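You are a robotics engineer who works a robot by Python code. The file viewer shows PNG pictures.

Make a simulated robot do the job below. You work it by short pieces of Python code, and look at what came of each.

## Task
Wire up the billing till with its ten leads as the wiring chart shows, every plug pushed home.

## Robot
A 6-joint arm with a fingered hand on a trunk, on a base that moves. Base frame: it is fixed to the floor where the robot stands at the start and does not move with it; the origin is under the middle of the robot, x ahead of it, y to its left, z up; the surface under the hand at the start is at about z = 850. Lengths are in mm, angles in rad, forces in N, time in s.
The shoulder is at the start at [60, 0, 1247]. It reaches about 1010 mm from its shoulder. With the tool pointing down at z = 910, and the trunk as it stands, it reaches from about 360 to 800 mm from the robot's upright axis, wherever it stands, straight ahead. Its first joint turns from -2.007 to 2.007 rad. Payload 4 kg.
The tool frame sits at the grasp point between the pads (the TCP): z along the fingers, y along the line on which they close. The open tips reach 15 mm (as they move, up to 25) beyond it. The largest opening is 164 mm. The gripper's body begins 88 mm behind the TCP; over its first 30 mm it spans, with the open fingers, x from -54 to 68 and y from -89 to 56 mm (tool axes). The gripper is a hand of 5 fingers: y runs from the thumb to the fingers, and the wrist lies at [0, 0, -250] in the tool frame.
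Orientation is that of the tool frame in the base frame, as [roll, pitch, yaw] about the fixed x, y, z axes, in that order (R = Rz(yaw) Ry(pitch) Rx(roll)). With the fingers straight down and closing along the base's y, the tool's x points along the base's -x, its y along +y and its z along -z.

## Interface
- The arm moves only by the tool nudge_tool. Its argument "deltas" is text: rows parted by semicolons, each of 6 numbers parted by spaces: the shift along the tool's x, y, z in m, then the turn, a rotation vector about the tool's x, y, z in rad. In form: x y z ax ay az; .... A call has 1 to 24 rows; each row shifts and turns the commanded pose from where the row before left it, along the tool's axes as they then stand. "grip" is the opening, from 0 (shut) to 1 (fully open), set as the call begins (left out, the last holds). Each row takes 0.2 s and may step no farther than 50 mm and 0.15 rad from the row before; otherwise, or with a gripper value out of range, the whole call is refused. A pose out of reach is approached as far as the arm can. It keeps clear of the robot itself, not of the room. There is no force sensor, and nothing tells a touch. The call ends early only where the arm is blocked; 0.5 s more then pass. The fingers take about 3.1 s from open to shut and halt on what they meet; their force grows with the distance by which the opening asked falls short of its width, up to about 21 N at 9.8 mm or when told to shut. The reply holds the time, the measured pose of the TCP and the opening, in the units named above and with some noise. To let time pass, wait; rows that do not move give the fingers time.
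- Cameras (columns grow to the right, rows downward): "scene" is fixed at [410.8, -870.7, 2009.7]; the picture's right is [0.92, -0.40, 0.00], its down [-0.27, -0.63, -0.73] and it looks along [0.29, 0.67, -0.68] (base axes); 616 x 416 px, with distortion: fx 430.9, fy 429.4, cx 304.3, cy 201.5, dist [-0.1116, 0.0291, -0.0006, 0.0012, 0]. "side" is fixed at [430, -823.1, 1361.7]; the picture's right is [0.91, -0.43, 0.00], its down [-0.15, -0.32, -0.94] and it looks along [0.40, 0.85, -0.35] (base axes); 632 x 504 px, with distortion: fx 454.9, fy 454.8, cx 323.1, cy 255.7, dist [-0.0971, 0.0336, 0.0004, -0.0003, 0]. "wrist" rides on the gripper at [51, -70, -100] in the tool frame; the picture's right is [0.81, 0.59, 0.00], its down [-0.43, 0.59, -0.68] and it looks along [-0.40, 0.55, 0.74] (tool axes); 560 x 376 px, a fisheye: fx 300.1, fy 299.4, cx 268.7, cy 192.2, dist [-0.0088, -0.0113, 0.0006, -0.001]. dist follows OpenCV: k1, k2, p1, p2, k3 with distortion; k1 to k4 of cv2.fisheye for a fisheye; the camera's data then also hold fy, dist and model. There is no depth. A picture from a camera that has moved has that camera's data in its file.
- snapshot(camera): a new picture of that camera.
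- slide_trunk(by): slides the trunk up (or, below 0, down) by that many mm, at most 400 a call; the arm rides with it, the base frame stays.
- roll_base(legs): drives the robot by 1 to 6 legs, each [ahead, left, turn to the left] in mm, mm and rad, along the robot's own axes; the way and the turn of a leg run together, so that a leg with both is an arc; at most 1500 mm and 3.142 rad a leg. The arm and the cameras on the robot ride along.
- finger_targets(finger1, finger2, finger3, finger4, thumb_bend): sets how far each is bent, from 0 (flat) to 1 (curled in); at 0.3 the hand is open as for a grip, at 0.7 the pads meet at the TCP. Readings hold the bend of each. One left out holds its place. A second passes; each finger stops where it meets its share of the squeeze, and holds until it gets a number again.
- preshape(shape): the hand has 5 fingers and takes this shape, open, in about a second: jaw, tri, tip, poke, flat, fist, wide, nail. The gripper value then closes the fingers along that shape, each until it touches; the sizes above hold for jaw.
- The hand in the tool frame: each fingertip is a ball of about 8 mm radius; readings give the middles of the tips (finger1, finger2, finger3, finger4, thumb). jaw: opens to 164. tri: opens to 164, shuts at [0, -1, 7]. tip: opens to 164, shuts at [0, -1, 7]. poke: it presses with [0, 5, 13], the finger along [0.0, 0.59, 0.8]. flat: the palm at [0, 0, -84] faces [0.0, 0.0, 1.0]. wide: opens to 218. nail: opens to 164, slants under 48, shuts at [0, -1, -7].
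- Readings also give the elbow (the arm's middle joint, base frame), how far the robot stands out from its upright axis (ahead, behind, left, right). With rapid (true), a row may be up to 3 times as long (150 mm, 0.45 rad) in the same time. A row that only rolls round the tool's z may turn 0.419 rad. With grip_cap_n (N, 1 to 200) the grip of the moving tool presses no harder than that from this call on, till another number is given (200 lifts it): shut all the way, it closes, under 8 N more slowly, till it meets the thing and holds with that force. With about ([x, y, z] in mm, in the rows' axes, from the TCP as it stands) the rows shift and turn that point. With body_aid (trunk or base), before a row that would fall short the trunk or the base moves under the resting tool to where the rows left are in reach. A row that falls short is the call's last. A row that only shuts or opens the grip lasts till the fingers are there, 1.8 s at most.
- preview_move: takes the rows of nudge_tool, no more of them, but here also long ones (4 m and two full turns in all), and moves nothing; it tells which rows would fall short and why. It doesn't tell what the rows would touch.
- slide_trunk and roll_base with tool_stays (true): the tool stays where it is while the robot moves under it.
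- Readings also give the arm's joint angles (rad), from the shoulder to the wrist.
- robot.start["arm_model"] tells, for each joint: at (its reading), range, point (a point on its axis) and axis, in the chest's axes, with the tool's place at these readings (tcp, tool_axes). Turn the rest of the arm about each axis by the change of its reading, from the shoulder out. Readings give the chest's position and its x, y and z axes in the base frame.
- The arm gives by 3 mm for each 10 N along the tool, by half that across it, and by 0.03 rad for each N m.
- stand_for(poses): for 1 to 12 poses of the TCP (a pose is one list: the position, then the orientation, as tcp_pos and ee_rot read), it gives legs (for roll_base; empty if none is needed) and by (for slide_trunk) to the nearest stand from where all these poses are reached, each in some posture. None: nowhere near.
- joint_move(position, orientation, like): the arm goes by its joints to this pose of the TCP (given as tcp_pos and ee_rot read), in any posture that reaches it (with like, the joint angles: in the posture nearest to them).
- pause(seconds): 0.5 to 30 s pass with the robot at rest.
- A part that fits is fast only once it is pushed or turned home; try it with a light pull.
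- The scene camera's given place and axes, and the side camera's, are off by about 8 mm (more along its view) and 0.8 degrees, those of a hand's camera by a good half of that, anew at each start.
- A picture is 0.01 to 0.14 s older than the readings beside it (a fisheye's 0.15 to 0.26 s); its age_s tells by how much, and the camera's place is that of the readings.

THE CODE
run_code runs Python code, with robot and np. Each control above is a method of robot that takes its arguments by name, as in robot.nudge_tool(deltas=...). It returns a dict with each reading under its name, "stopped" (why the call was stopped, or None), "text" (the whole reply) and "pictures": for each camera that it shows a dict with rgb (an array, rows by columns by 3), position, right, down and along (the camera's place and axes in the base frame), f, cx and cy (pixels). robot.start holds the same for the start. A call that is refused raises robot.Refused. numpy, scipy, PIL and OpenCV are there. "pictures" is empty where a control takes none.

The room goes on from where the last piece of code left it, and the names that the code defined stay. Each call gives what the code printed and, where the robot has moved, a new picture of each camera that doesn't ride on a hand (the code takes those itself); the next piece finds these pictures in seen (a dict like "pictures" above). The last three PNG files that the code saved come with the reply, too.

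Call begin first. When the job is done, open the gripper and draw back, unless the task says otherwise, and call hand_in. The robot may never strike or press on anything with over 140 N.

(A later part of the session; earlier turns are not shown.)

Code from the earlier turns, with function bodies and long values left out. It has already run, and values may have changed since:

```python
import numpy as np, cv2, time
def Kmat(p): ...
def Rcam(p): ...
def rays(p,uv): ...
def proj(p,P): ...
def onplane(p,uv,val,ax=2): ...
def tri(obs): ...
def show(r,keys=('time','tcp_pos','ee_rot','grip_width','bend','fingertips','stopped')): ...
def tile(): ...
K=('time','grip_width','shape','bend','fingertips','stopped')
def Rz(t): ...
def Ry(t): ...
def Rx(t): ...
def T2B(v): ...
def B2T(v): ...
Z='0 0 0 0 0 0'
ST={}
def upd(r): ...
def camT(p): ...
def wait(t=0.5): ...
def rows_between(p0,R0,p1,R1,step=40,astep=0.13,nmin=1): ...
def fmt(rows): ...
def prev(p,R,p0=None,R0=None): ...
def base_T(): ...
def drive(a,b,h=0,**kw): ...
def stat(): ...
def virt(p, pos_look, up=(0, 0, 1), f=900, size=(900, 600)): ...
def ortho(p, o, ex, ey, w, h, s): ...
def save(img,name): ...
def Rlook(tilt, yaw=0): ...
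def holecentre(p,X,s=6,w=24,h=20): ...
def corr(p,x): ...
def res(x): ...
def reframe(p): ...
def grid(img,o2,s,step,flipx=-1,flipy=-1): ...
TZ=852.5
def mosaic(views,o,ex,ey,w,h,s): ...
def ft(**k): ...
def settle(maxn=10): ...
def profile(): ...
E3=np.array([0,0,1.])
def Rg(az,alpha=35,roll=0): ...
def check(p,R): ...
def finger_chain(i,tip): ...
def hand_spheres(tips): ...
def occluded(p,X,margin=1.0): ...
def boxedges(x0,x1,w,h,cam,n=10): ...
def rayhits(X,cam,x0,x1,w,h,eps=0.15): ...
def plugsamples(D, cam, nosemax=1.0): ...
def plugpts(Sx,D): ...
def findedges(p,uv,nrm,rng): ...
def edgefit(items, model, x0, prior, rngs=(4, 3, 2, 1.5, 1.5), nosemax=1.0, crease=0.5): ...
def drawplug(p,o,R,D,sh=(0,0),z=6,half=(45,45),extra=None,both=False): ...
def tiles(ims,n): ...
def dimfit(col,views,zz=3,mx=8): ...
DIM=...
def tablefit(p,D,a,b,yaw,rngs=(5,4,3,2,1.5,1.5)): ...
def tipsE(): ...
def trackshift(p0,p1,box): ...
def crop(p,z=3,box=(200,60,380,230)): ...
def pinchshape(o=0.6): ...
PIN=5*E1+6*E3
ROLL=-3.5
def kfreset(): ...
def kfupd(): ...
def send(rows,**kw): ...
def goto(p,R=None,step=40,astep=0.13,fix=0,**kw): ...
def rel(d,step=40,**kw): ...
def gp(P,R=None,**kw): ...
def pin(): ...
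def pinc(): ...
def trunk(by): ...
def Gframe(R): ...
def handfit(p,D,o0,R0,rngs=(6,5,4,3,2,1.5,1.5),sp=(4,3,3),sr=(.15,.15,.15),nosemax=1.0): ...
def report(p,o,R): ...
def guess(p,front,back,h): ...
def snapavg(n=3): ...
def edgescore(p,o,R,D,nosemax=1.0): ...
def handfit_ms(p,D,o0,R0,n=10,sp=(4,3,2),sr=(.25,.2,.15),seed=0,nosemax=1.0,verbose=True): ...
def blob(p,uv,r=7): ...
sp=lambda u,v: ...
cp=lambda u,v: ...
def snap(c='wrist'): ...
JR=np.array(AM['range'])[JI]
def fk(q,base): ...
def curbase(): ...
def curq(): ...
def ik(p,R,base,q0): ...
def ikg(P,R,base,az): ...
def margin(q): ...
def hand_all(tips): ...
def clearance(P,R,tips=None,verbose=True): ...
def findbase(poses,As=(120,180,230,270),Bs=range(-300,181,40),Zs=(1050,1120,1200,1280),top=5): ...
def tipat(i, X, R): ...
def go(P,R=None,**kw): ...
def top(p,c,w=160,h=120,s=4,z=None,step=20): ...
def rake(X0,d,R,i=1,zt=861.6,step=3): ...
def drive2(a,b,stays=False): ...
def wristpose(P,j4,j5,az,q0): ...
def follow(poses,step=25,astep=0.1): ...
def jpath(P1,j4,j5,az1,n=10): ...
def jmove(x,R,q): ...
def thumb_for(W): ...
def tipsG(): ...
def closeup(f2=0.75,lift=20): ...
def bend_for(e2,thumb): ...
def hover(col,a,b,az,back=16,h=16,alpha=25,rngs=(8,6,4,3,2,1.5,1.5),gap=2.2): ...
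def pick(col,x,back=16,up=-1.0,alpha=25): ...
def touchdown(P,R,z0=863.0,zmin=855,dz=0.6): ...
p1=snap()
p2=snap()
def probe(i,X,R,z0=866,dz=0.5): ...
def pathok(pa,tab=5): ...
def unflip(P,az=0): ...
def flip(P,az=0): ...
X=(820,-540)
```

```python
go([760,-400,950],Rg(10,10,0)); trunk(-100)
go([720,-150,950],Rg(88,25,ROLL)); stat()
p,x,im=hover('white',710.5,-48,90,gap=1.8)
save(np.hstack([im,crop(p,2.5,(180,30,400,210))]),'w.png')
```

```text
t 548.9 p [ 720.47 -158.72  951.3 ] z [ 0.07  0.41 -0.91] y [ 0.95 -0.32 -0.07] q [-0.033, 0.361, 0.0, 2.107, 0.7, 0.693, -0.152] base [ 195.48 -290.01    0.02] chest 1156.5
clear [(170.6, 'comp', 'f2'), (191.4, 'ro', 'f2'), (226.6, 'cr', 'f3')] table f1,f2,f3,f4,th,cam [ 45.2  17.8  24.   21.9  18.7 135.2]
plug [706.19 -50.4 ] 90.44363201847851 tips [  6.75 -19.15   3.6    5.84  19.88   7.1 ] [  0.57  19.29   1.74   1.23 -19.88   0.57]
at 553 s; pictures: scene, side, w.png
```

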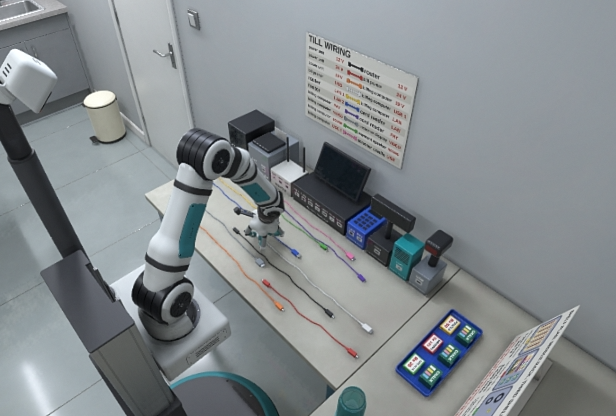

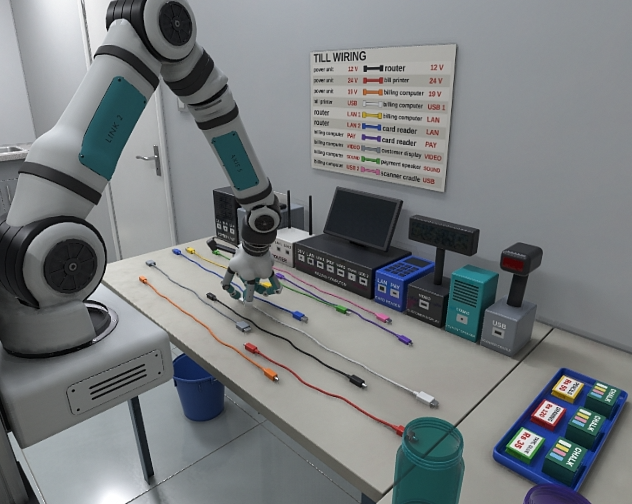

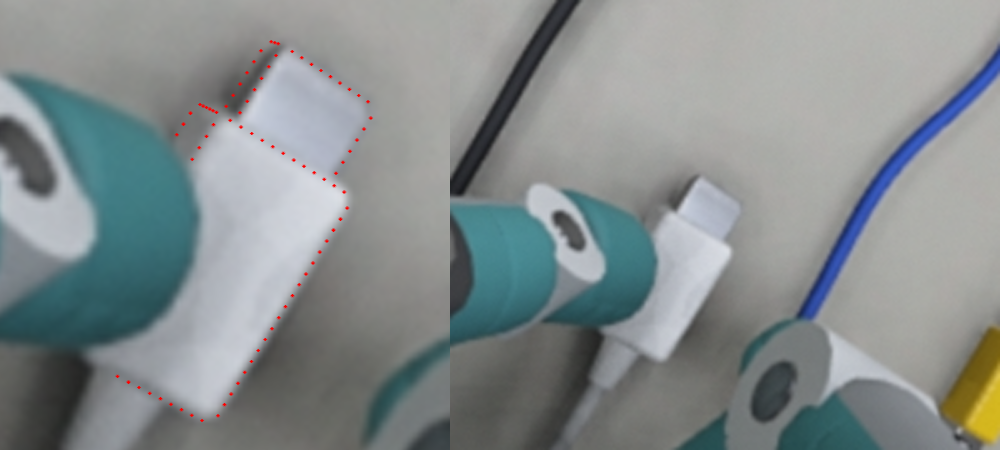

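```python
def pick(col,x,back=16,up=0.4,alpha=25,z0=861.5):
    D=DIM[col]; az=np.degrees(x[2]); R=Rg(az,alpha,ROLL); G=Rz(x[2]); mid=tipsG()[:,1].mean()
    P=np.array([x[0],x[1],0])+G@[-back,-mid,0]
    gp([P[0],P[1],pinc()[2]],R)
    z=touchdown(P,R,z0=z0,dz=0.5); rel([0,0,up]); wait(); pa=snap(); print(tipsE())
    xa,im=tablefit(pa,D,*x,rngs=(4,3,2,1.5,1.5)); o=np.array([xa[0],xa[1],TZ+D[2]/2]); report(pa,o,Rz(xa[2]))
    return pa,xa
pa_,xa=pick('white',x)
ims=[crop(pa_,2)]
for v in (0.655,0.665,0.675,0.685):
    ft(finger2=v); wait(); print(v,ST['r']['bend'],tipsE()); ims.append(crop(snap(),2))
rel([0,0,6],step=2); wait(); print(ST['r']['bend'],tipsE()); ims.append(crop(snap(),2))
save(tiles(ims,3),'w.png')
```

```text
touch at 859.5 read 858.9 [-0.88  4.34 -3.    0.    0.    0.  ]
[  5.23 -14.81   1.3    5.84  19.88   7.1 ]
front centre rel pinch (f,l,u) [13.82 -0.9  -4.24] roll,pitch(down+),yaw [-0.26  0.18  0.54]
0.655 [1.0, 0.65, 0.75, 0.76, 0.64] [  4.63 -14.9    1.     6.24  17.38   7.9 ]
0.665 [1.0, 0.66, 0.75, 0.76, 0.64] [  4.34 -15.31   1.1    5.91  16.11   6.5 ]
0.675 [1.0, 0.66, 0.75, 0.76, 0.63] [  3.93 -11.45  -2.     5.55  14.95   6.4 ]
0.685 [1.0, 0.69, 0.75, 0.76, 0.64] [  5.62 -17.31   1.9    2.49  12.06   6.  ]
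[1.0, 0.68, 0.75, 0.76, 0.63] [  6.08 -16.11   1.7    4.26  11.79   7.2 ]
at 570 s; pictures: scene, side, w.png
```

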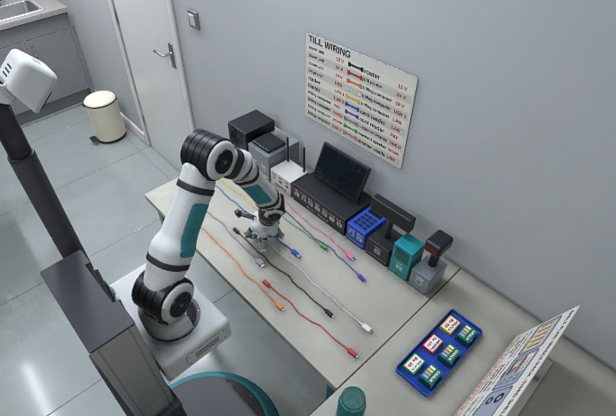

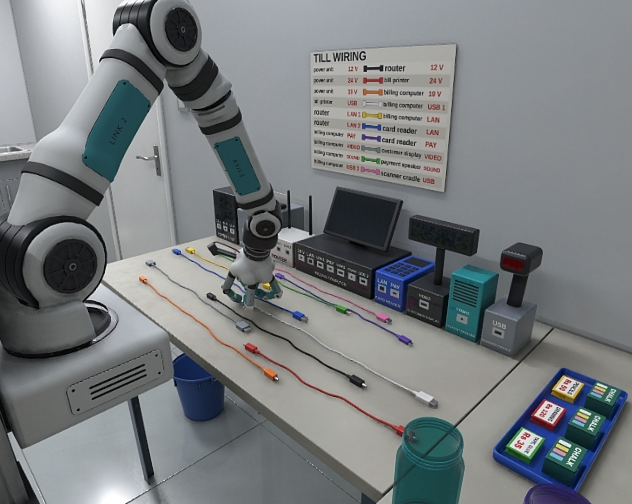

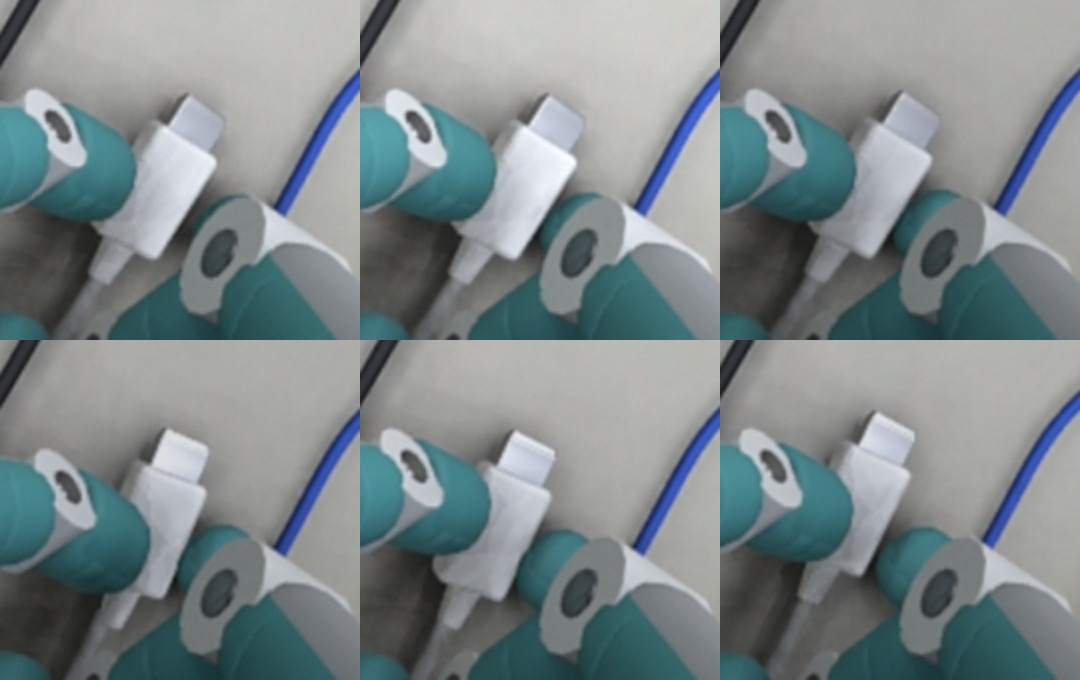

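```python
ims=[]
for i in range(3):
    rel([0,0,3],step=2); wait(); print(ST['r']['bend'],tipsE()); ims.append(crop(snap(),3))
save(tiles(ims,3),'w.png')
```

```text
[1.0, 0.68, 0.75, 0.76, 0.64] [  4.92 -14.81   0.7    4.26  11.79   7.2 ]
[1.0, 0.68, 0.75, 0.76, 0.64] [  4.66 -15.63   1.     4.26  11.79   7.2 ]
[1.0, 0.68, 0.75, 0.76, 0.64] [  4.95 -14.58   0.9    4.26  11.79   7.2 ]
at 574 s; pictures: scene, side, w.png
```

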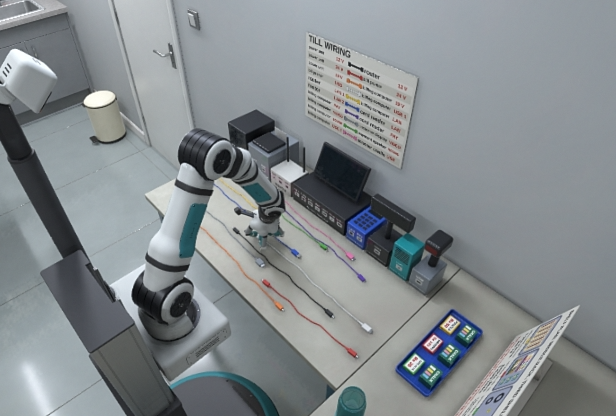

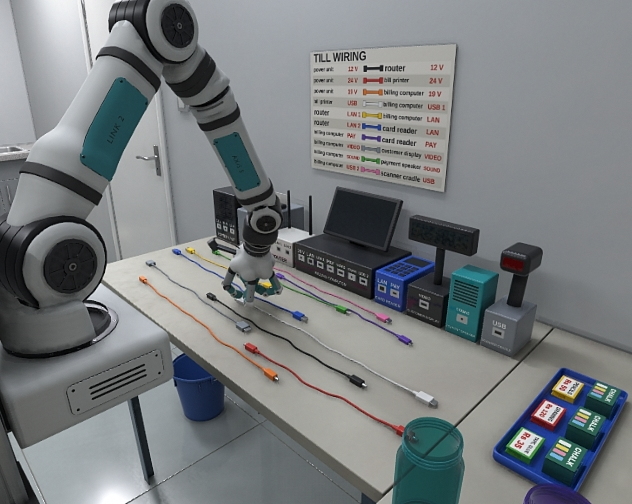

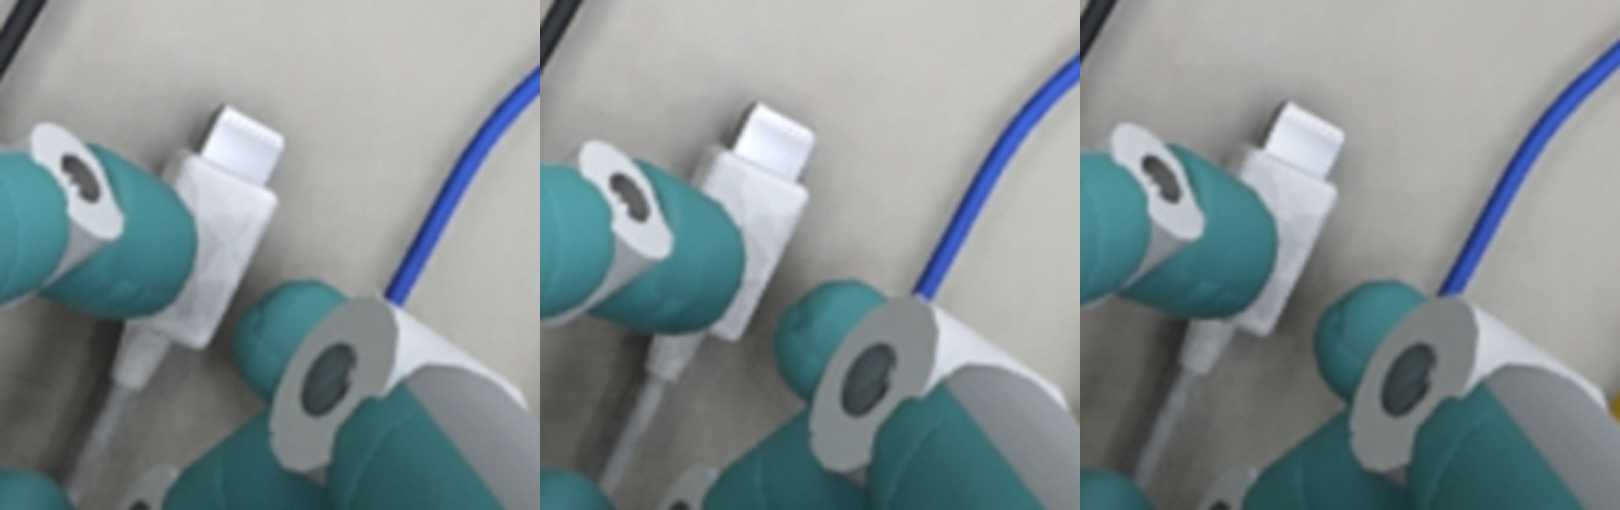

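```python
for i in range(6):
    r=upd(robot.nudge_tool(deltas=Z)); print(r['time'],r['bend'],tipsE())
wait(2); print(tipsE()); wait(); print(tipsE())
rel([0,0,25])
ft(thumb_bend=0.63); 
for i in range(4):
    r=wait(); print(r['time'],r['bend'],tipsE())
ft(thumb_bend=0.5,finger2=0.5); settle(); print(tipsE())
ft(thumb_bend=0.63); 
for i in range(3):
    r=wait(); print(r['time'],r['bend'],tipsE())
```

```text
574.3 [1.0, 0.68, 0.75, 0.76, 0.64] [  5.18 -16.93   3.3    4.26  11.79   7.2 ]
575.0 [1.0, 0.68, 0.75, 0.76, 0.64] [  5.64 -15.73   1.9    4.26  11.79   7.2 ]
575.3 [1.0, 0.68, 0.75, 0.76, 0.64] [  5.32 -15.41   1.7    4.26  11.79   7.2 ]
575.8 [1.0, 0.68, 0.75, 0.76, 0.64] [  5.41 -16.33   1.7    4.26  11.79   7.2 ]
576.2 [1.0, 0.68, 0.75, 0.76, 0.64] [  5.41 -16.33   1.7    4.26  11.79   7.2 ]
576.9 [1.0, 0.68, 0.75, 0.76, 0.64] [  5.75 -17.37   3.1    4.26  11.79   7.2 ]
[  4.62 -16.48   3.3    4.26  11.79   7.2 ]
[  4.82 -14.84   1.3    4.26  11.79   7.2 ]
581.9 [1.0, 0.68, 0.75, 0.76, 0.64] [  5.04 -15.5    1.2    4.26  11.79   7.2 ]
582.4 [1.0, 0.68, 0.75, 0.76, 0.64] [  6.13 -17.25   3.     4.26  11.79   7.2 ]
582.9 [1.0, 0.68, 0.75, 0.76, 0.63] [  4.92 -14.81   1.2    4.26  11.79   7.2 ]
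583.4 [1.0, 0.68, 0.75, 0.76, 0.64] [  4.92 -14.81   1.2    4.26  11.79   7.2 ]
[ 13.59 -43.11   5.6   15.97  45.67   6.7 ]
588.1 [1.0, 0.5, 0.75, 0.76, 0.64] [  5.59 -17.53   3.8   15.97  45.67   6.7 ]
588.6 [1.0, 0.5, 0.75, 0.76, 0.64] [  5.59 -17.53   3.8   15.97  45.67   6.7 ]
589.1 [1.0, 0.5, 0.75, 0.76, 0.64] [  5.59 -17.53   3.8   15.97  45.67   6.7 ]
at 589 s; pictures: scene, side
```

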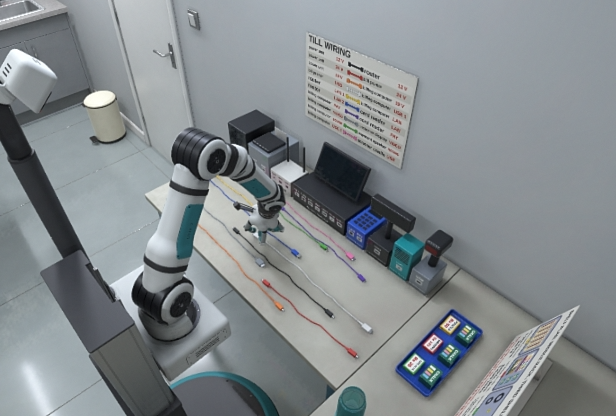

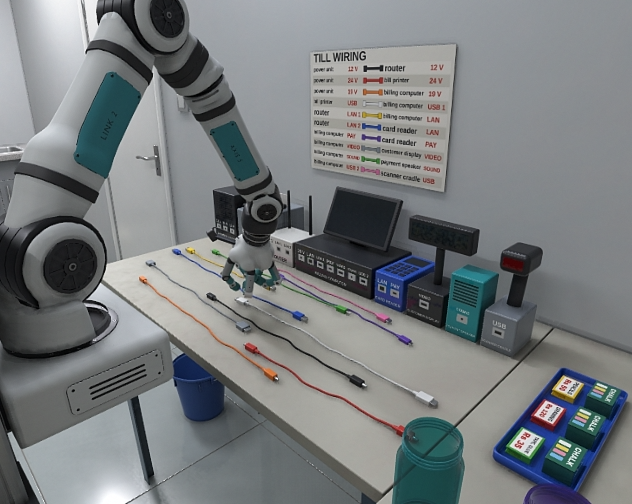

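```python
rel([0,0,50])
ft(finger2=0.45,thumb_bend=0.45); settle()
upd(robot.preshape(shape='jaw')); settle()
upd(robot.preshape(shape='poke')); settle()
ft(thumb_bend=1.0); settle(); show(ST['r'],K)
ft(finger1=0.5,finger4=0.5); settle(); show(ST['r'],K)
E1=np.array([0,-1.,0]); E2=np.array([1.,0,0]); PAIR=[3,0]; ROLL=0; PIN=5*E1+7*E3
def tipsE():
    t=np.array(ST['r']['fingertips']); return (t@np.array([E1,E2,E3]).T)[PAIR].ravel()
def tipsG():
    t=np.array(ST['r']['fingertips'])[PAIR]-PIN; return t@Rg(0,25,ROLL).T
FW=Rg(0,25,ROLL).T@np.array([1.,0,0])
def fl(l=None,r=None):
    k={}
    if l is not None: k['finger4']=float(l)
    if r is not None: k['finger1']=float(r)
    return ft(**k)
for v in (0.58,0.6,0.62,0.63,0.64,0.65,0.66,0.67,0.68,0.6):
    fl(v,v); wait(); print(v,ST['r']['bend'],tipsE())
print(pin(),pinc())
```

```text
{'time': 598.8, 'grip_width': 29.9, 'shape': 'fingers', 'bend': [0.75, 0.75, 0.75, 0.75, 1.0], 'fingertips': [[26.3, -8.5, -31.9], [15.9, 22.5, -31.9], [-16.5, 22.1, -31.6], [-25.9, -7.9, -31.2], [-0.2, 27.4, -40.0]], 'stopped': None}
{'time': 603.5, 'grip_width': 63.0, 'shape': 'fingers', 'bend': [0.5, 0.75, 0.75, 0.5, 1.0], 'fingertips': [[45.6, -14.9, 5.4], [15.9, 22.5, -31.9], [-16.5, 22.1, -31.6], [-45.7, -15.2, 5.2], [-0.2, 27.4, -40.0]], 'stopped': None}
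0.58 [0.57, 0.75, 0.75, 0.57, 1.0] [ 11.1 -32.5   7.3  10.7  32.    7.1]
0.6 [0.6, 0.75, 0.75, 0.6, 1.0] [  9.  -26.8   6.7   9.4  26.8   6.3]
0.62 [0.62, 0.75, 0.75, 0.62, 1.0] [  8.6 -23.6   6.1   8.5  23.5   6.2]
0.63 [0.63, 0.75, 0.75, 0.63, 1.0] [  6.9 -21.7   6.    7.2  22.4   5.7]
0.64 [0.64, 0.75, 0.75, 0.64, 1.0] [  5.7 -20.6   5.9   5.6  20.1   6.3]
0.65 [0.65, 0.75, 0.75, 0.65, 1.0] [  5.7 -17.7   6.1   5.1  18.5   5.8]
0.66 [0.66, 0.75, 0.75, 0.66, 1.0] [  4.7 -15.6   5.9   5.5  15.8   5.4]
0.67 [0.67, 0.75, 0.75, 0.67, 1.0] [  4.1 -13.9   5.9   3.9  13.9   5.8]
0.68 [0.68, 0.75, 0.75, 0.68, 1.0] [  4.  -12.2   7.7   3.9  12.    5.8]
0.6 [0.6, 0.75, 0.75, 0.6, 1.0] [  8.8 -27.5   6.2   8.9  26.4   5.5]
[702.31 -68.97 947.47] [702.42 -69.07 947.38]
at 619 s; pictures: scene, side
```

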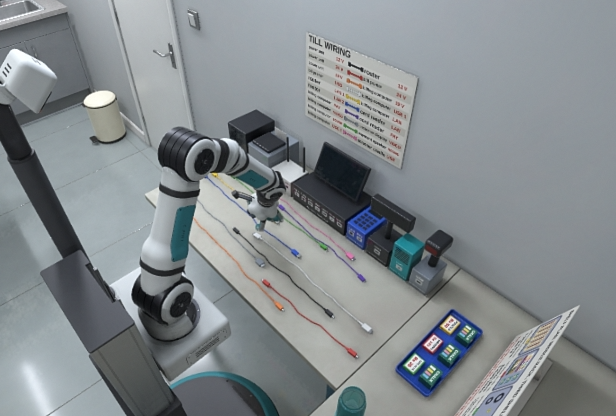

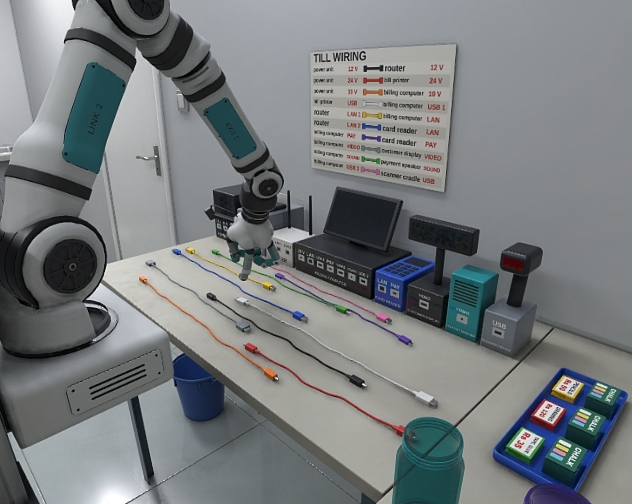

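```python
PIN=5*E1+6*E3
def bend_for(e2): return float(np.interp(e2,[12.1,13.9,15.7,18,20.2,22,23.6,27],[.68,.67,.66,.65,.64,.63,.62,.60]))
def hover(col,a,b,az,back=16,h=14,alpha=25,rngs=(8,6,4,3,2,1.5,1.5),gap=3):
    D=DIM[col]; R=Rg(az,alpha,ROLL); G=Rz(np.radians(az)); P=np.array([a,b,860.])+G@[-back-4,-3,h]
    v=bend_for(D[1]/2+8+gap); fl(v,v)
    if clearance(P,R)<3: raise RuntimeError('clear')
    go(P,R,fix=1); wait(); p=snap(); x,im=tablefit(p,D,a,b,np.radians(az),rngs=rngs)
    print('plug',x[:2],np.degrees(x[2]),'tips',tipsE()); return p,x,im
go([705,-70,945],Rg(98,25,0)); stat()
p,x,im=hover('white',704,-52,98)
save(np.hstack([im,crop(p,2,(130,20,400,245))]),'w.png')
```

```text
t 621.0 p [706.25 -78.44 948.3 ] z [-0.06  0.42 -0.91] y [ 0.13 -0.9  -0.42] q [-0.201, 0.431, 0.0, 2.005, 0.648, 0.775, 1.169] base [ 195.48 -290.01    0.02] chest 1156.5
clear [(164.3, 'comp', 'f1'), (181.8, 'ro', 'cam'), (216.2, 'cr', 'f2')] table f1,f2,f3,f4,th,cam [ 14.6  19.5  19.2  14.3  35.3 135.2]
plug [701.   -49.87] 97.0528280025522 tips [  6.1 -19.4   6.1   7.4  18.8   5.9]
at 624 s; pictures: scene, side, w.png
```

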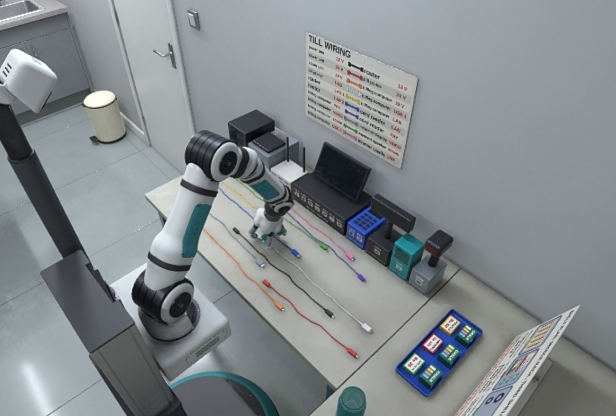

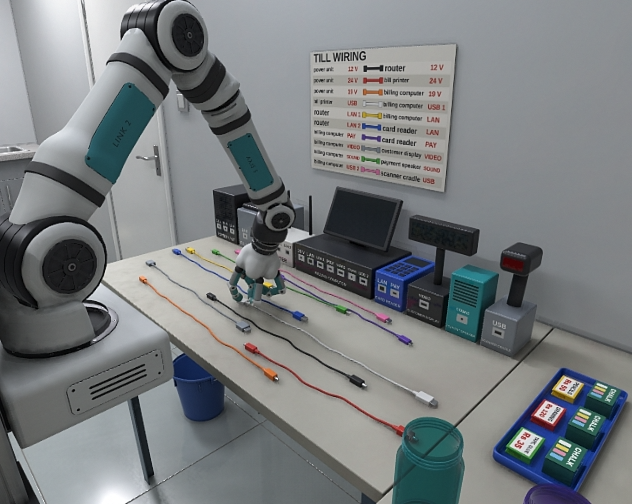

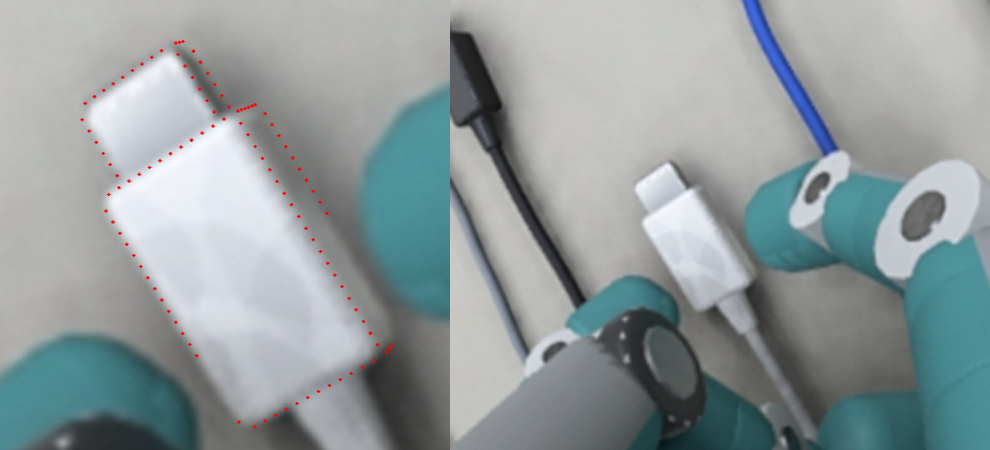

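```python
def crop(p,z=3,box=(160,60,340,230)): return cv2.resize(p['rgb'][box[1]:box[3],box[0]:box[2]],None,fx=z,fy=z,interpolation=cv2.INTER_CUBIC)
pa_,xa=pick('white',x,up=0.0)
ims=[crop(pa_,2)]
for v in (0.66,0.67,0.68,0.69):
    fl(v,v); wait(); print(v,ST['r']['bend'],tipsE()); ims.append(crop(snap(),2))
rel([0,0,8],step=2); wait(); print(ST['r']['bend'],tipsE()); ims.append(crop(snap(),2))
save(tiles(ims,3),'w.png')
```

```text
touch at 860.0 read 860.2 [-0.2  0.5  1.1 -1.   1.   0.6]
[  8.  -17.3   6.4   5.9  18.9   6.8]
front centre rel pinch (f,l,u) [17.87 -0.09 -3.56] roll,pitch(down+),yaw [-0.11 -0.04  0.  ]
0.66 [0.66, 0.75, 0.75, 0.65, 1.0] [  6.5 -17.3   7.5   6.1  15.6   8.7]
0.67 [0.66, 0.75, 0.75, 0.67, 1.0] [  3.2 -13.7   7.2   5.2  14.8   7.7]
0.68 [0.66, 0.75, 0.75, 0.67, 1.0] [  1.4 -13.3   7.    2.9  14.    8. ]
0.69 [0.66, 0.75, 0.75, 0.65, 1.0] [  7.3 -15.1   9.2   4.1  14.3   8.4]
[0.65, 0.75, 0.75, 0.66, 1.0] [  3.9 -12.9   7.6   3.   14.8   9.3]
at 640 s; pictures: scene, side, w.png
```

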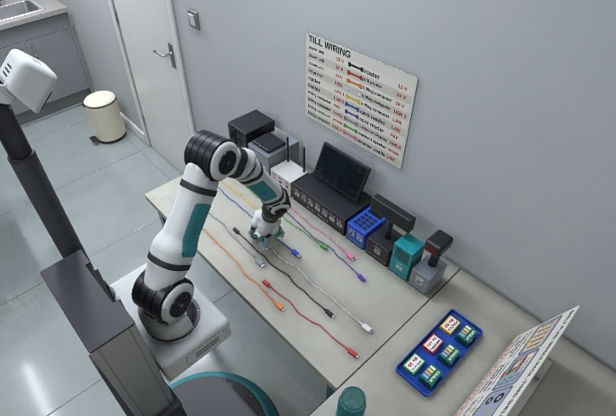

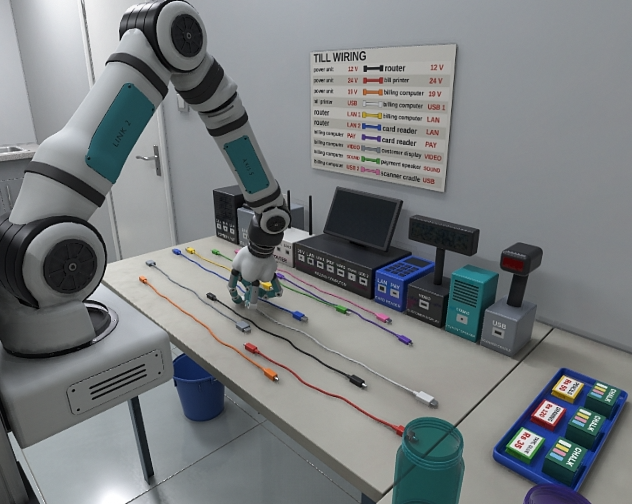

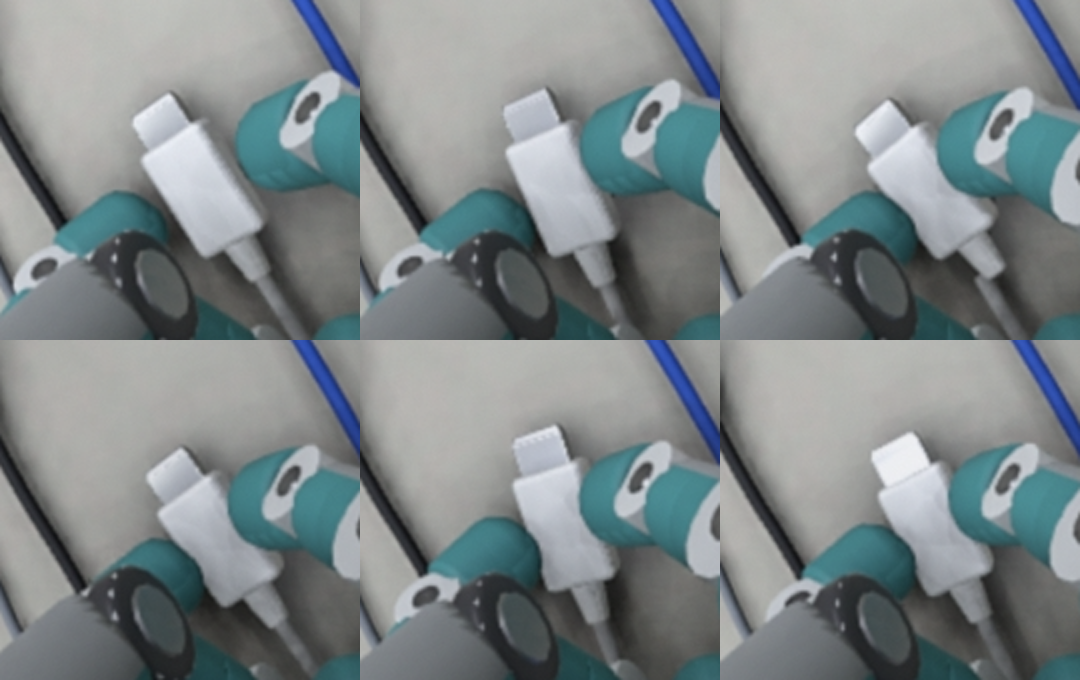

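```python
rel([0,0,10],step=3); ims=[]
for i in range(6):
    wait(); print(ST['r']['bend'],tipsE()); ims.append(crop(snap(),2))
save(tiles(ims,3),'w.png')
```

```text
[0.65, 0.75, 0.75, 0.66, 1.0] [  3.9 -12.9   7.6   3.   14.8   9.3]
[0.65, 0.75, 0.75, 0.66, 1.0] [  3.9 -12.9   7.6   3.   14.8   9.3]
[0.65, 0.75, 0.75, 0.66, 1.0] [  3.9 -12.9   7.6   3.   14.8   9.3]
[0.65, 0.75, 0.75, 0.66, 1.0] [  3.9 -12.9   7.6   3.   14.8   9.3]
[0.65, 0.75, 0.75, 0.66, 1.0] [  3.9 -12.9   7.6   3.   14.8   9.3]
[0.65, 0.75, 0.75, 0.66, 1.0] [  3.9 -12.9   7.6   3.   14.8   9.3]
at 644 s; pictures: scene, side, w.png
```

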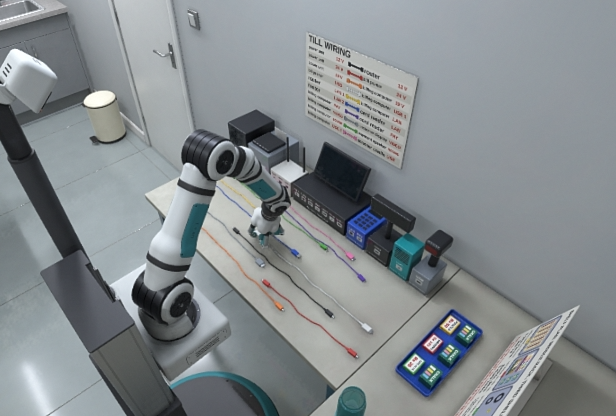

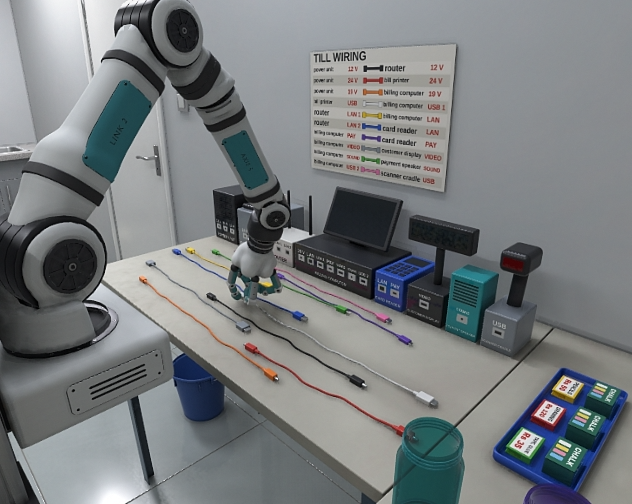

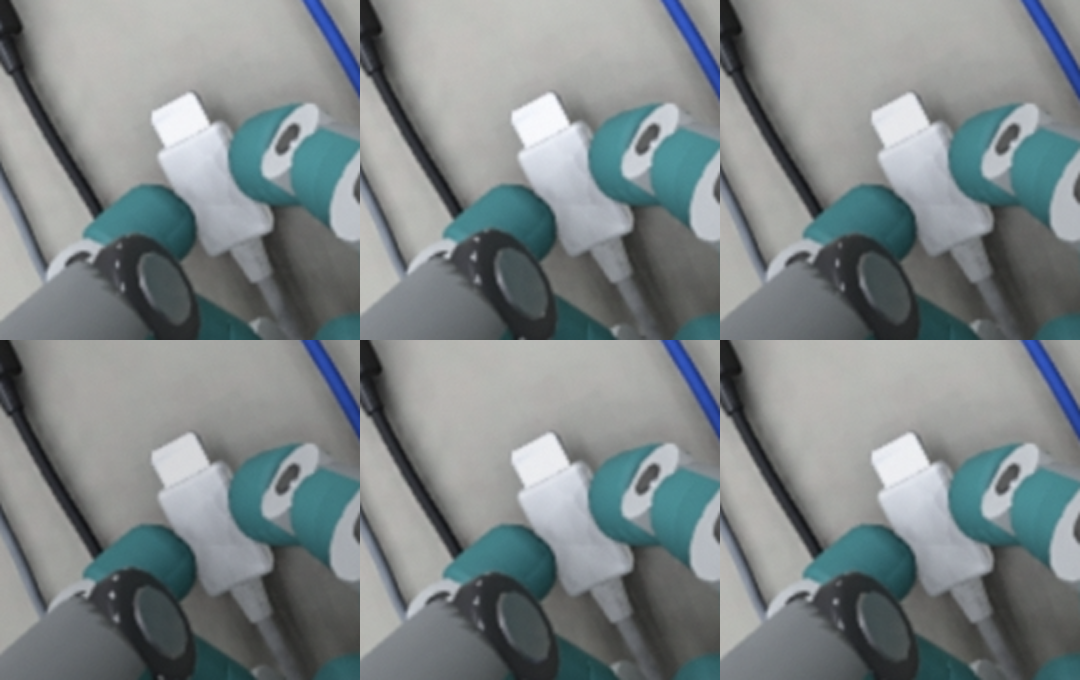

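```python
p=snapavg(2); G=Gframe(p['Rt'])
o,R=handfit_ms(p,DIM['white'],pin()+G@[17,0,-5],G,n=6,sr=(.15,.15,.12))
im=drawplug(p,o,R,DIM['white'],z=5,half=(50,50),both=True)
go([706,-66,870],Rg(92,25,0),step=10); rel([0,0,-6],step=3); wait(); print(pin())
fl(0.62,0.62); wait(); rel([0,0,20],step=8); wait(); save(np.hstack([im,crop(snap(),3)[:500]]),'w.png')
```

```text
0.36 front centre rel pinch (f,l,u) [ 14.47   0.45 -10.57] roll,pitch(down+),yaw [ 3.07  4.61 -5.2 ]
0.36 front centre rel pinch (f,l,u) [ 14.54   0.44 -10.5 ] roll,pitch(down+),yaw [ 4.63  2.47 -5.97]
0.33 front centre rel pinch (f,l,u) [14.53 -0.1  -9.44] roll,pitch(down+),yaw [ 2.67 -1.07 -5.27]
[707.04 -66.34 864.16]
at 649 s; pictures: scene, side, w.png
```

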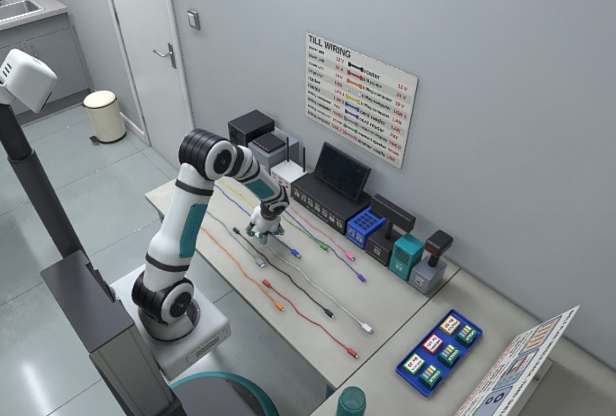

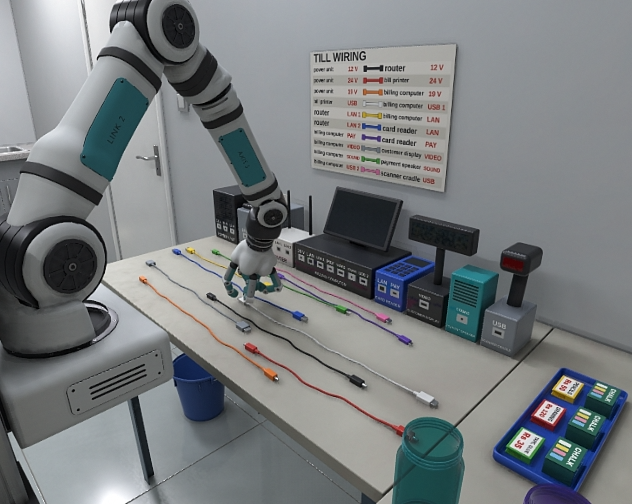

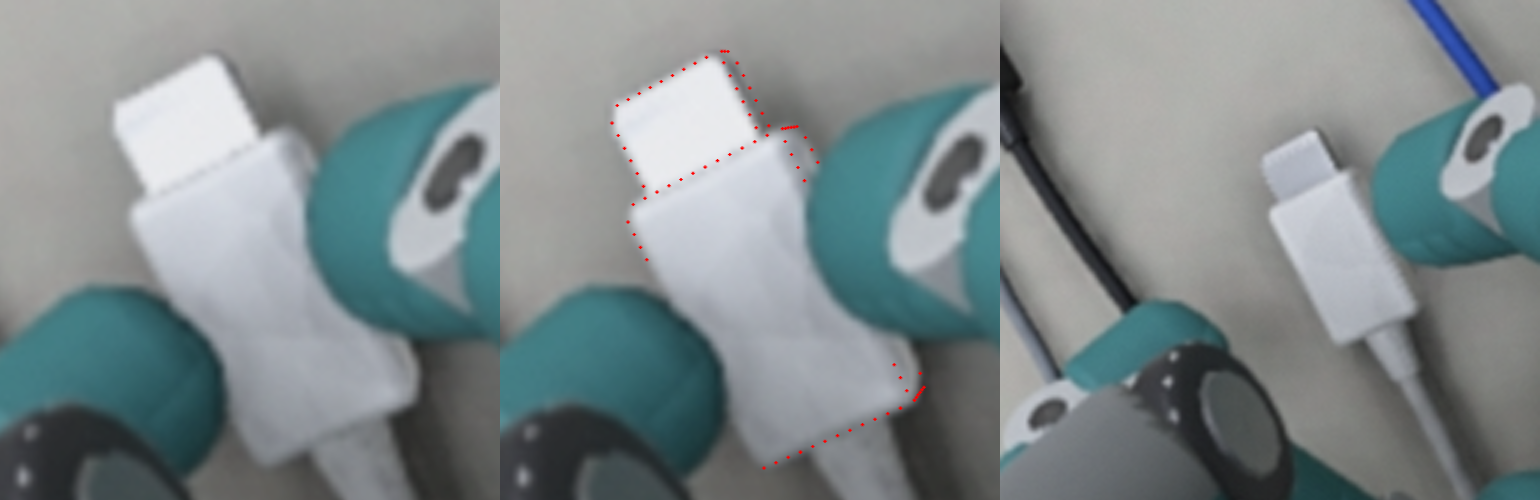

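```python
go([760,-200,950],Rg(50,25,0)); go([835,-375,915],Rg(15,25,0)); wait(); p=snap(); stat()
save(top(p,(865,-380),220,170),'w.png')
```

```text
t 653.2 p [ 831.23 -380.15  920.  ] z [ 0.41  0.11 -0.9 ] y [-0.87 -0.24 -0.43] q [0.271, 0.51, 0.0, 1.976, 0.684, 0.335, 2.016] base [ 195.48 -290.01    0.02] chest 1155.0
at 653 s; pictures: scene, side, w.png
```

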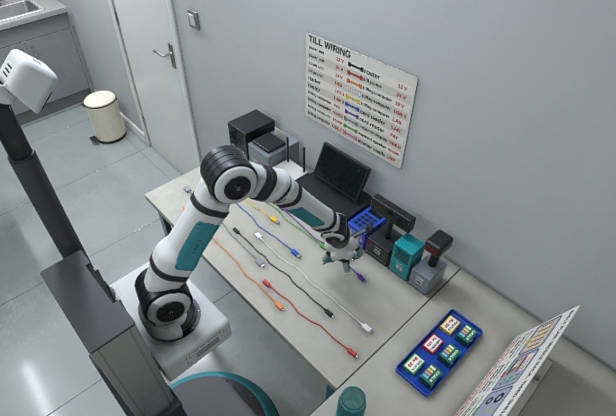

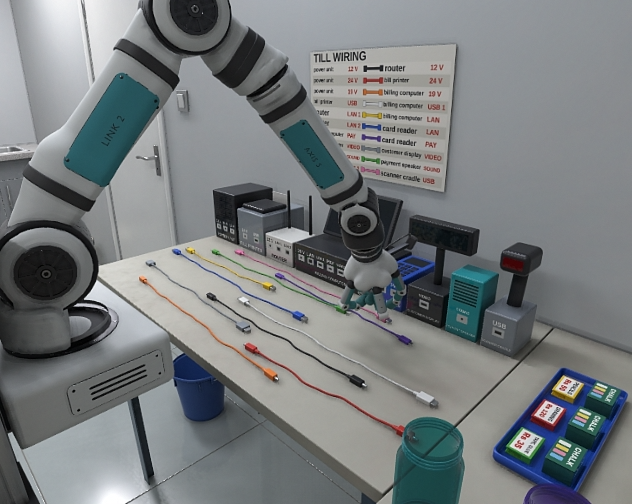

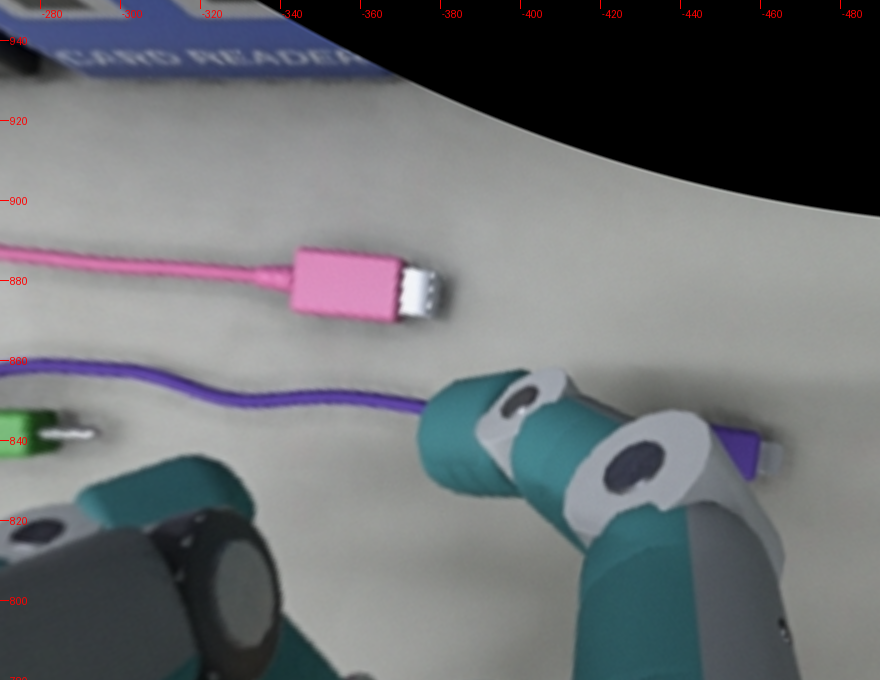

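```python
fl(0.6,0.6); R=Rg(12,22,14)
rake([860,-388],[-30,0],R,i=0,zt=860.3)
rake([899,-355],[-26,0],R,i=0,zt=860.8)
go([825,-375,915],Rg(15,25,0)); wait(); p=snap()
save(top(p,(865,-380),220,170,s=3),'w.png')
```

```text
clear [(46.8, 'spk', 'cam'), (48.7, 'dbase', 'cam'), (61.5, 'dpole', 'cam')] table f1,f2,f3,f4,th,cam [ -0.2   7.7  20.   12.2  28.3 109.3]
[0.62 1.07 0.79] [  7.8 -27.    7.2   9.3  28.2   6.6]
[  7.8 -27.    7.2   8.5  27.1   6. ]
clear [(23.2, 'dpole', 'cam'), (27.7, 'dbase', 'f1'), (29.3, 'dhead', 'cam')] table f1,f2,f3,f4,th,cam [  0.3   7.9  20.2  12.4  28.5 109.6]
[-0.71  0.56  0.32] [  7.8 -27.    7.2   9.3  27.5   6.6]
[  7.8 -27.    7.2   9.3  27.5   6.6]
at 671 s; pictures: scene, side, w.png
```

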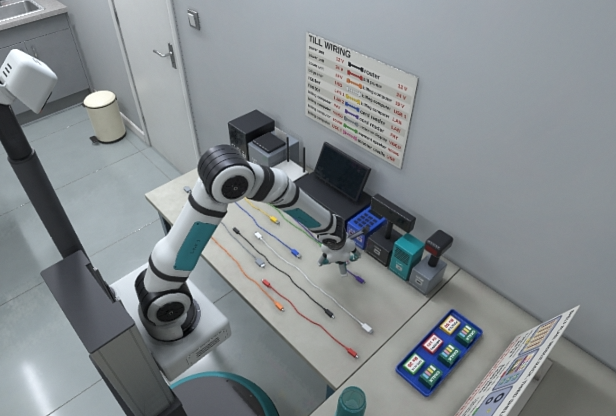

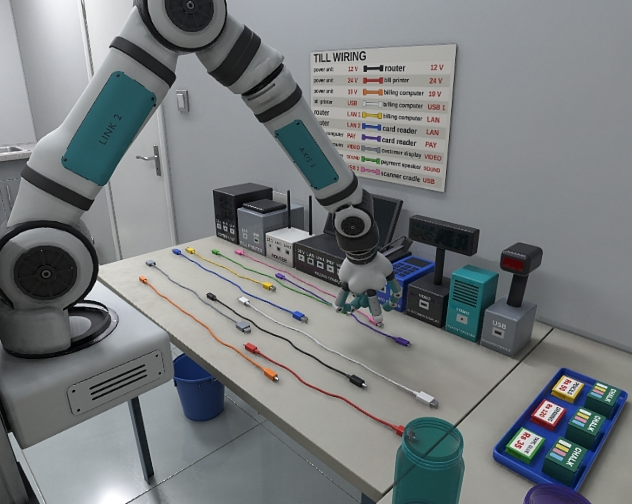

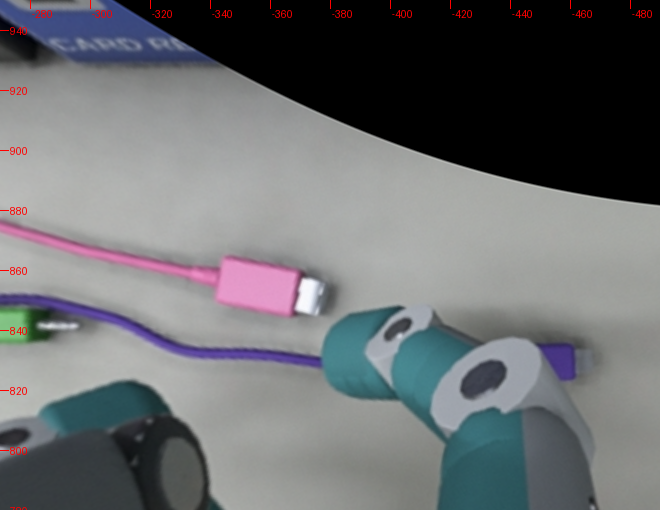

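```python
rake([841,-396],[[-20,4],[-16,10]],R,i=0,zt=859.8)
go([805,-375,915],Rg(15,25,0)); wait(); p=snap()
save(top(p,(850,-380),220,150,s=3),'w.png')
def flip(P,az=0,j4=2.3):
    pa=jpath(P,0,0.07,az); assert pathok(pa); follow([(x,R) for x,R,q in pa]); wait()
    q=curq(); q2,x2,R2=wristpose(pinc(),j4,-0.10,az,q-np.array([0,0,0,0,0,j4-q[3]])); jmove(x2,R2,q2); stat()
trunk(100)
flip([780,-400,950],az=15)
```

```text
clear [(57.8, 'spk', 'cam'), (63.0, 'dbase', 'cam'), (80.6, 'dhead', 'cam')] table f1,f2,f3,f4,th,cam [ -0.7   6.9  19.2  11.4  27.5 108.6]
[-0.96 -0.15  1.39] [  7.8 -27.    7.2   9.3  27.5   6.6]
[  7.8 -27.    7.2  12.   27.3   7.1]
t 693.0 p [ 773.58 -401.74  956.4 ] z [ 0.37 -0.14 -0.92] y [-0.89 -0.35 -0.3 ] q [0.204, 0.557, 0.0, 2.136, 2.178, -0.089, 0.436] base [ 195.48 -290.01    0.02] chest 1256.4
at 693 s; pictures: scene, side, w.png
```

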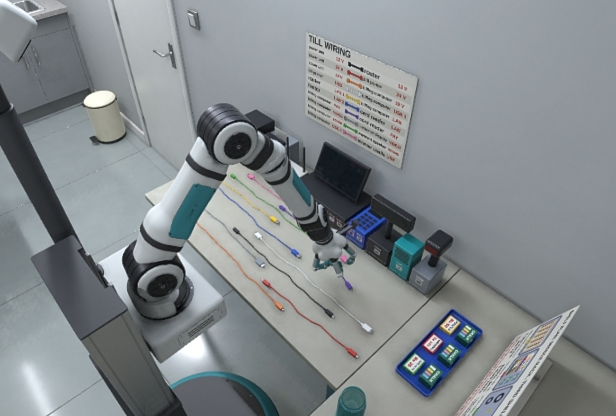

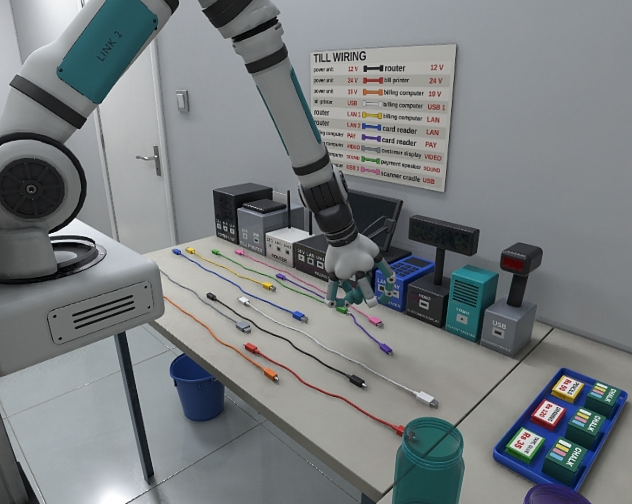

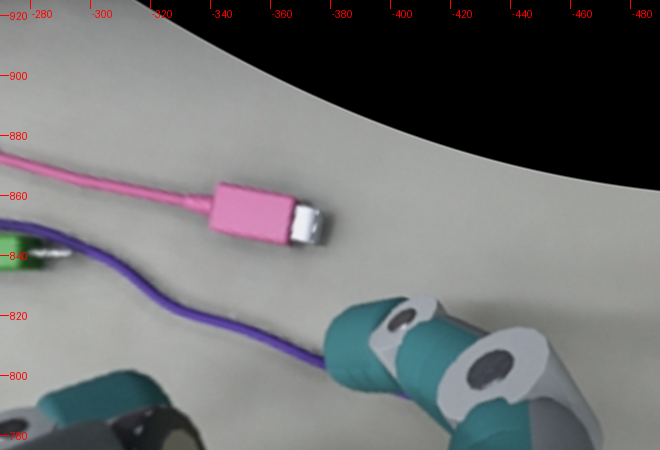

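```python
def toflipped(P,az):
    R=Rg(az,25,0); q=curq(); qp=ik(np.array(P,float)-R@PIN,R,curbase(),[q[0],.8,1.6,2.55,-.9,np.radians(-az)+.45]); print(qp)
    pa=jpath(P,qp[3],qp[4],az); assert pathok(pa); follow([(x,R) for x,R,q in pa])
def dimsfit(p,D,x):
    def model(v,i):
        D2=list(D); D2[0]=v[3]; D2[1]=v[4]; D2[3]=v[5]
        if not D[6]: D2[4]=v[6]
        return np.array([v[0],v[1],TZ+D[2]/2]),Rz(v[2]),D2,np.zeros(2)
    v0=np.r_[x,D[0],D[1],D[3],D[4]]
    v,so,data=edgefit([p],model,v0,lambda v:(v-v0)*[.05,.05,.5,.7,.7,.7,.7],rngs=(3,2,1.5,1.5,1.5))
    o,R,D2,_=model(v,0); print('dims',np.round(D2,2)); report(p,o,R); return v[:3],D2
def grab(col,sq=0.035,lift=18):
    v=bend_for(DIM[col][1]/2+8)
    fl(v+.005,v+.005); fl(v+sq,v+sq); print(ST['r']['bend'],tipsE())
    rel([0,0,6],step=2); rel([0,0,lift-6],step=5); wait(1.0); print(ST['r']['bend'],tipsE()); return snapavg(2)
def inhand(p,D,f0=15,u0=-5,n=6):
    G=Gframe(p['Rt']); c=p['tcp']+p['Rt']@PIN
    o,R=handfit_ms(p,D,c+G@[f0,0,u0],G,n=n,sp=(4,3,2),sr=(.12,.1,.15))
    return o,R,drawplug(p,o,R,D,z=5,half=(50,50))
toflipped([835,-350,925],-101)
p,x,im=hover('pink',851,-368,-101)
pa_,xa=pick('pink',x,back=17,up=0.3)
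xa,Dp=dimsfit(pa_,DIM['pink'],xa); im1=drawplug(pa_,np.r_[xa[:2],TZ+4],Rz(xa[2]),Dp,z=5,half=(50,50))
pc=grab('pink'); o,R,im2=inhand(pc,Dp)
save(np.hstack([im1,im2]),'w.png')
```

```text
[-0.06  0.94  1.48  2.6  -0.92  2.22]
clear [(19.6, 'comp', 'f3'), (19.8, 'cr', 'f3'), (35.1, 'dbase', 'f4')] table f1,f2,f3,f4,th,cam [ 13.8  19.5  19.2  14.3  35.2 135.2]
plug [ 855.14 -366.96] -101.36278115822489 tips [  5.9 -20.7   7.1   7.5  20.1   6.8]
touch at 860.0 read 859.9 [ 0.   0.   0.  -1.8 -0.7 -0.4]
[  5.9 -20.7   7.1   7.6  20.1   6.7]
front centre rel pinch (f,l,u) [16.96 -1.19 -3.97] roll,pitch(down+),yaw [-0.23  0.24  0.09]
dims [26.76 15.85  8.    8.5  11.85  4.5   0.  ]
front centre rel pinch (f,l,u) [16.89 -0.98 -3.97] roll,pitch(down+),yaw [-0.23  0.24 -0.02]
[0.65, 0.75, 0.75, 0.66, 1.0] [  4.2 -12.2   8.4   4.1  14.7  10.8]
[0.69, 0.75, 0.75, 0.69, 1.0] [  3.5 -10.3   5.6   5.3   6.5   8.1]
0.24 front centre rel pinch (f,l,u) [16.66 -6.02 -5.28] roll,pitch(down+),yaw [1.23 5.91 2.12]
0.22 front centre rel pinch (f,l,u) [16.64 -6.01 -5.19] roll,pitch(down+),yaw [2.13 5.94 2.66]
0.22 front centre rel pinch (f,l,u) [16.64 -6.   -5.03] roll,pitch(down+),yaw [2.41 5.82 2.85]
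at 715 s; pictures: scene, side, w.png
```

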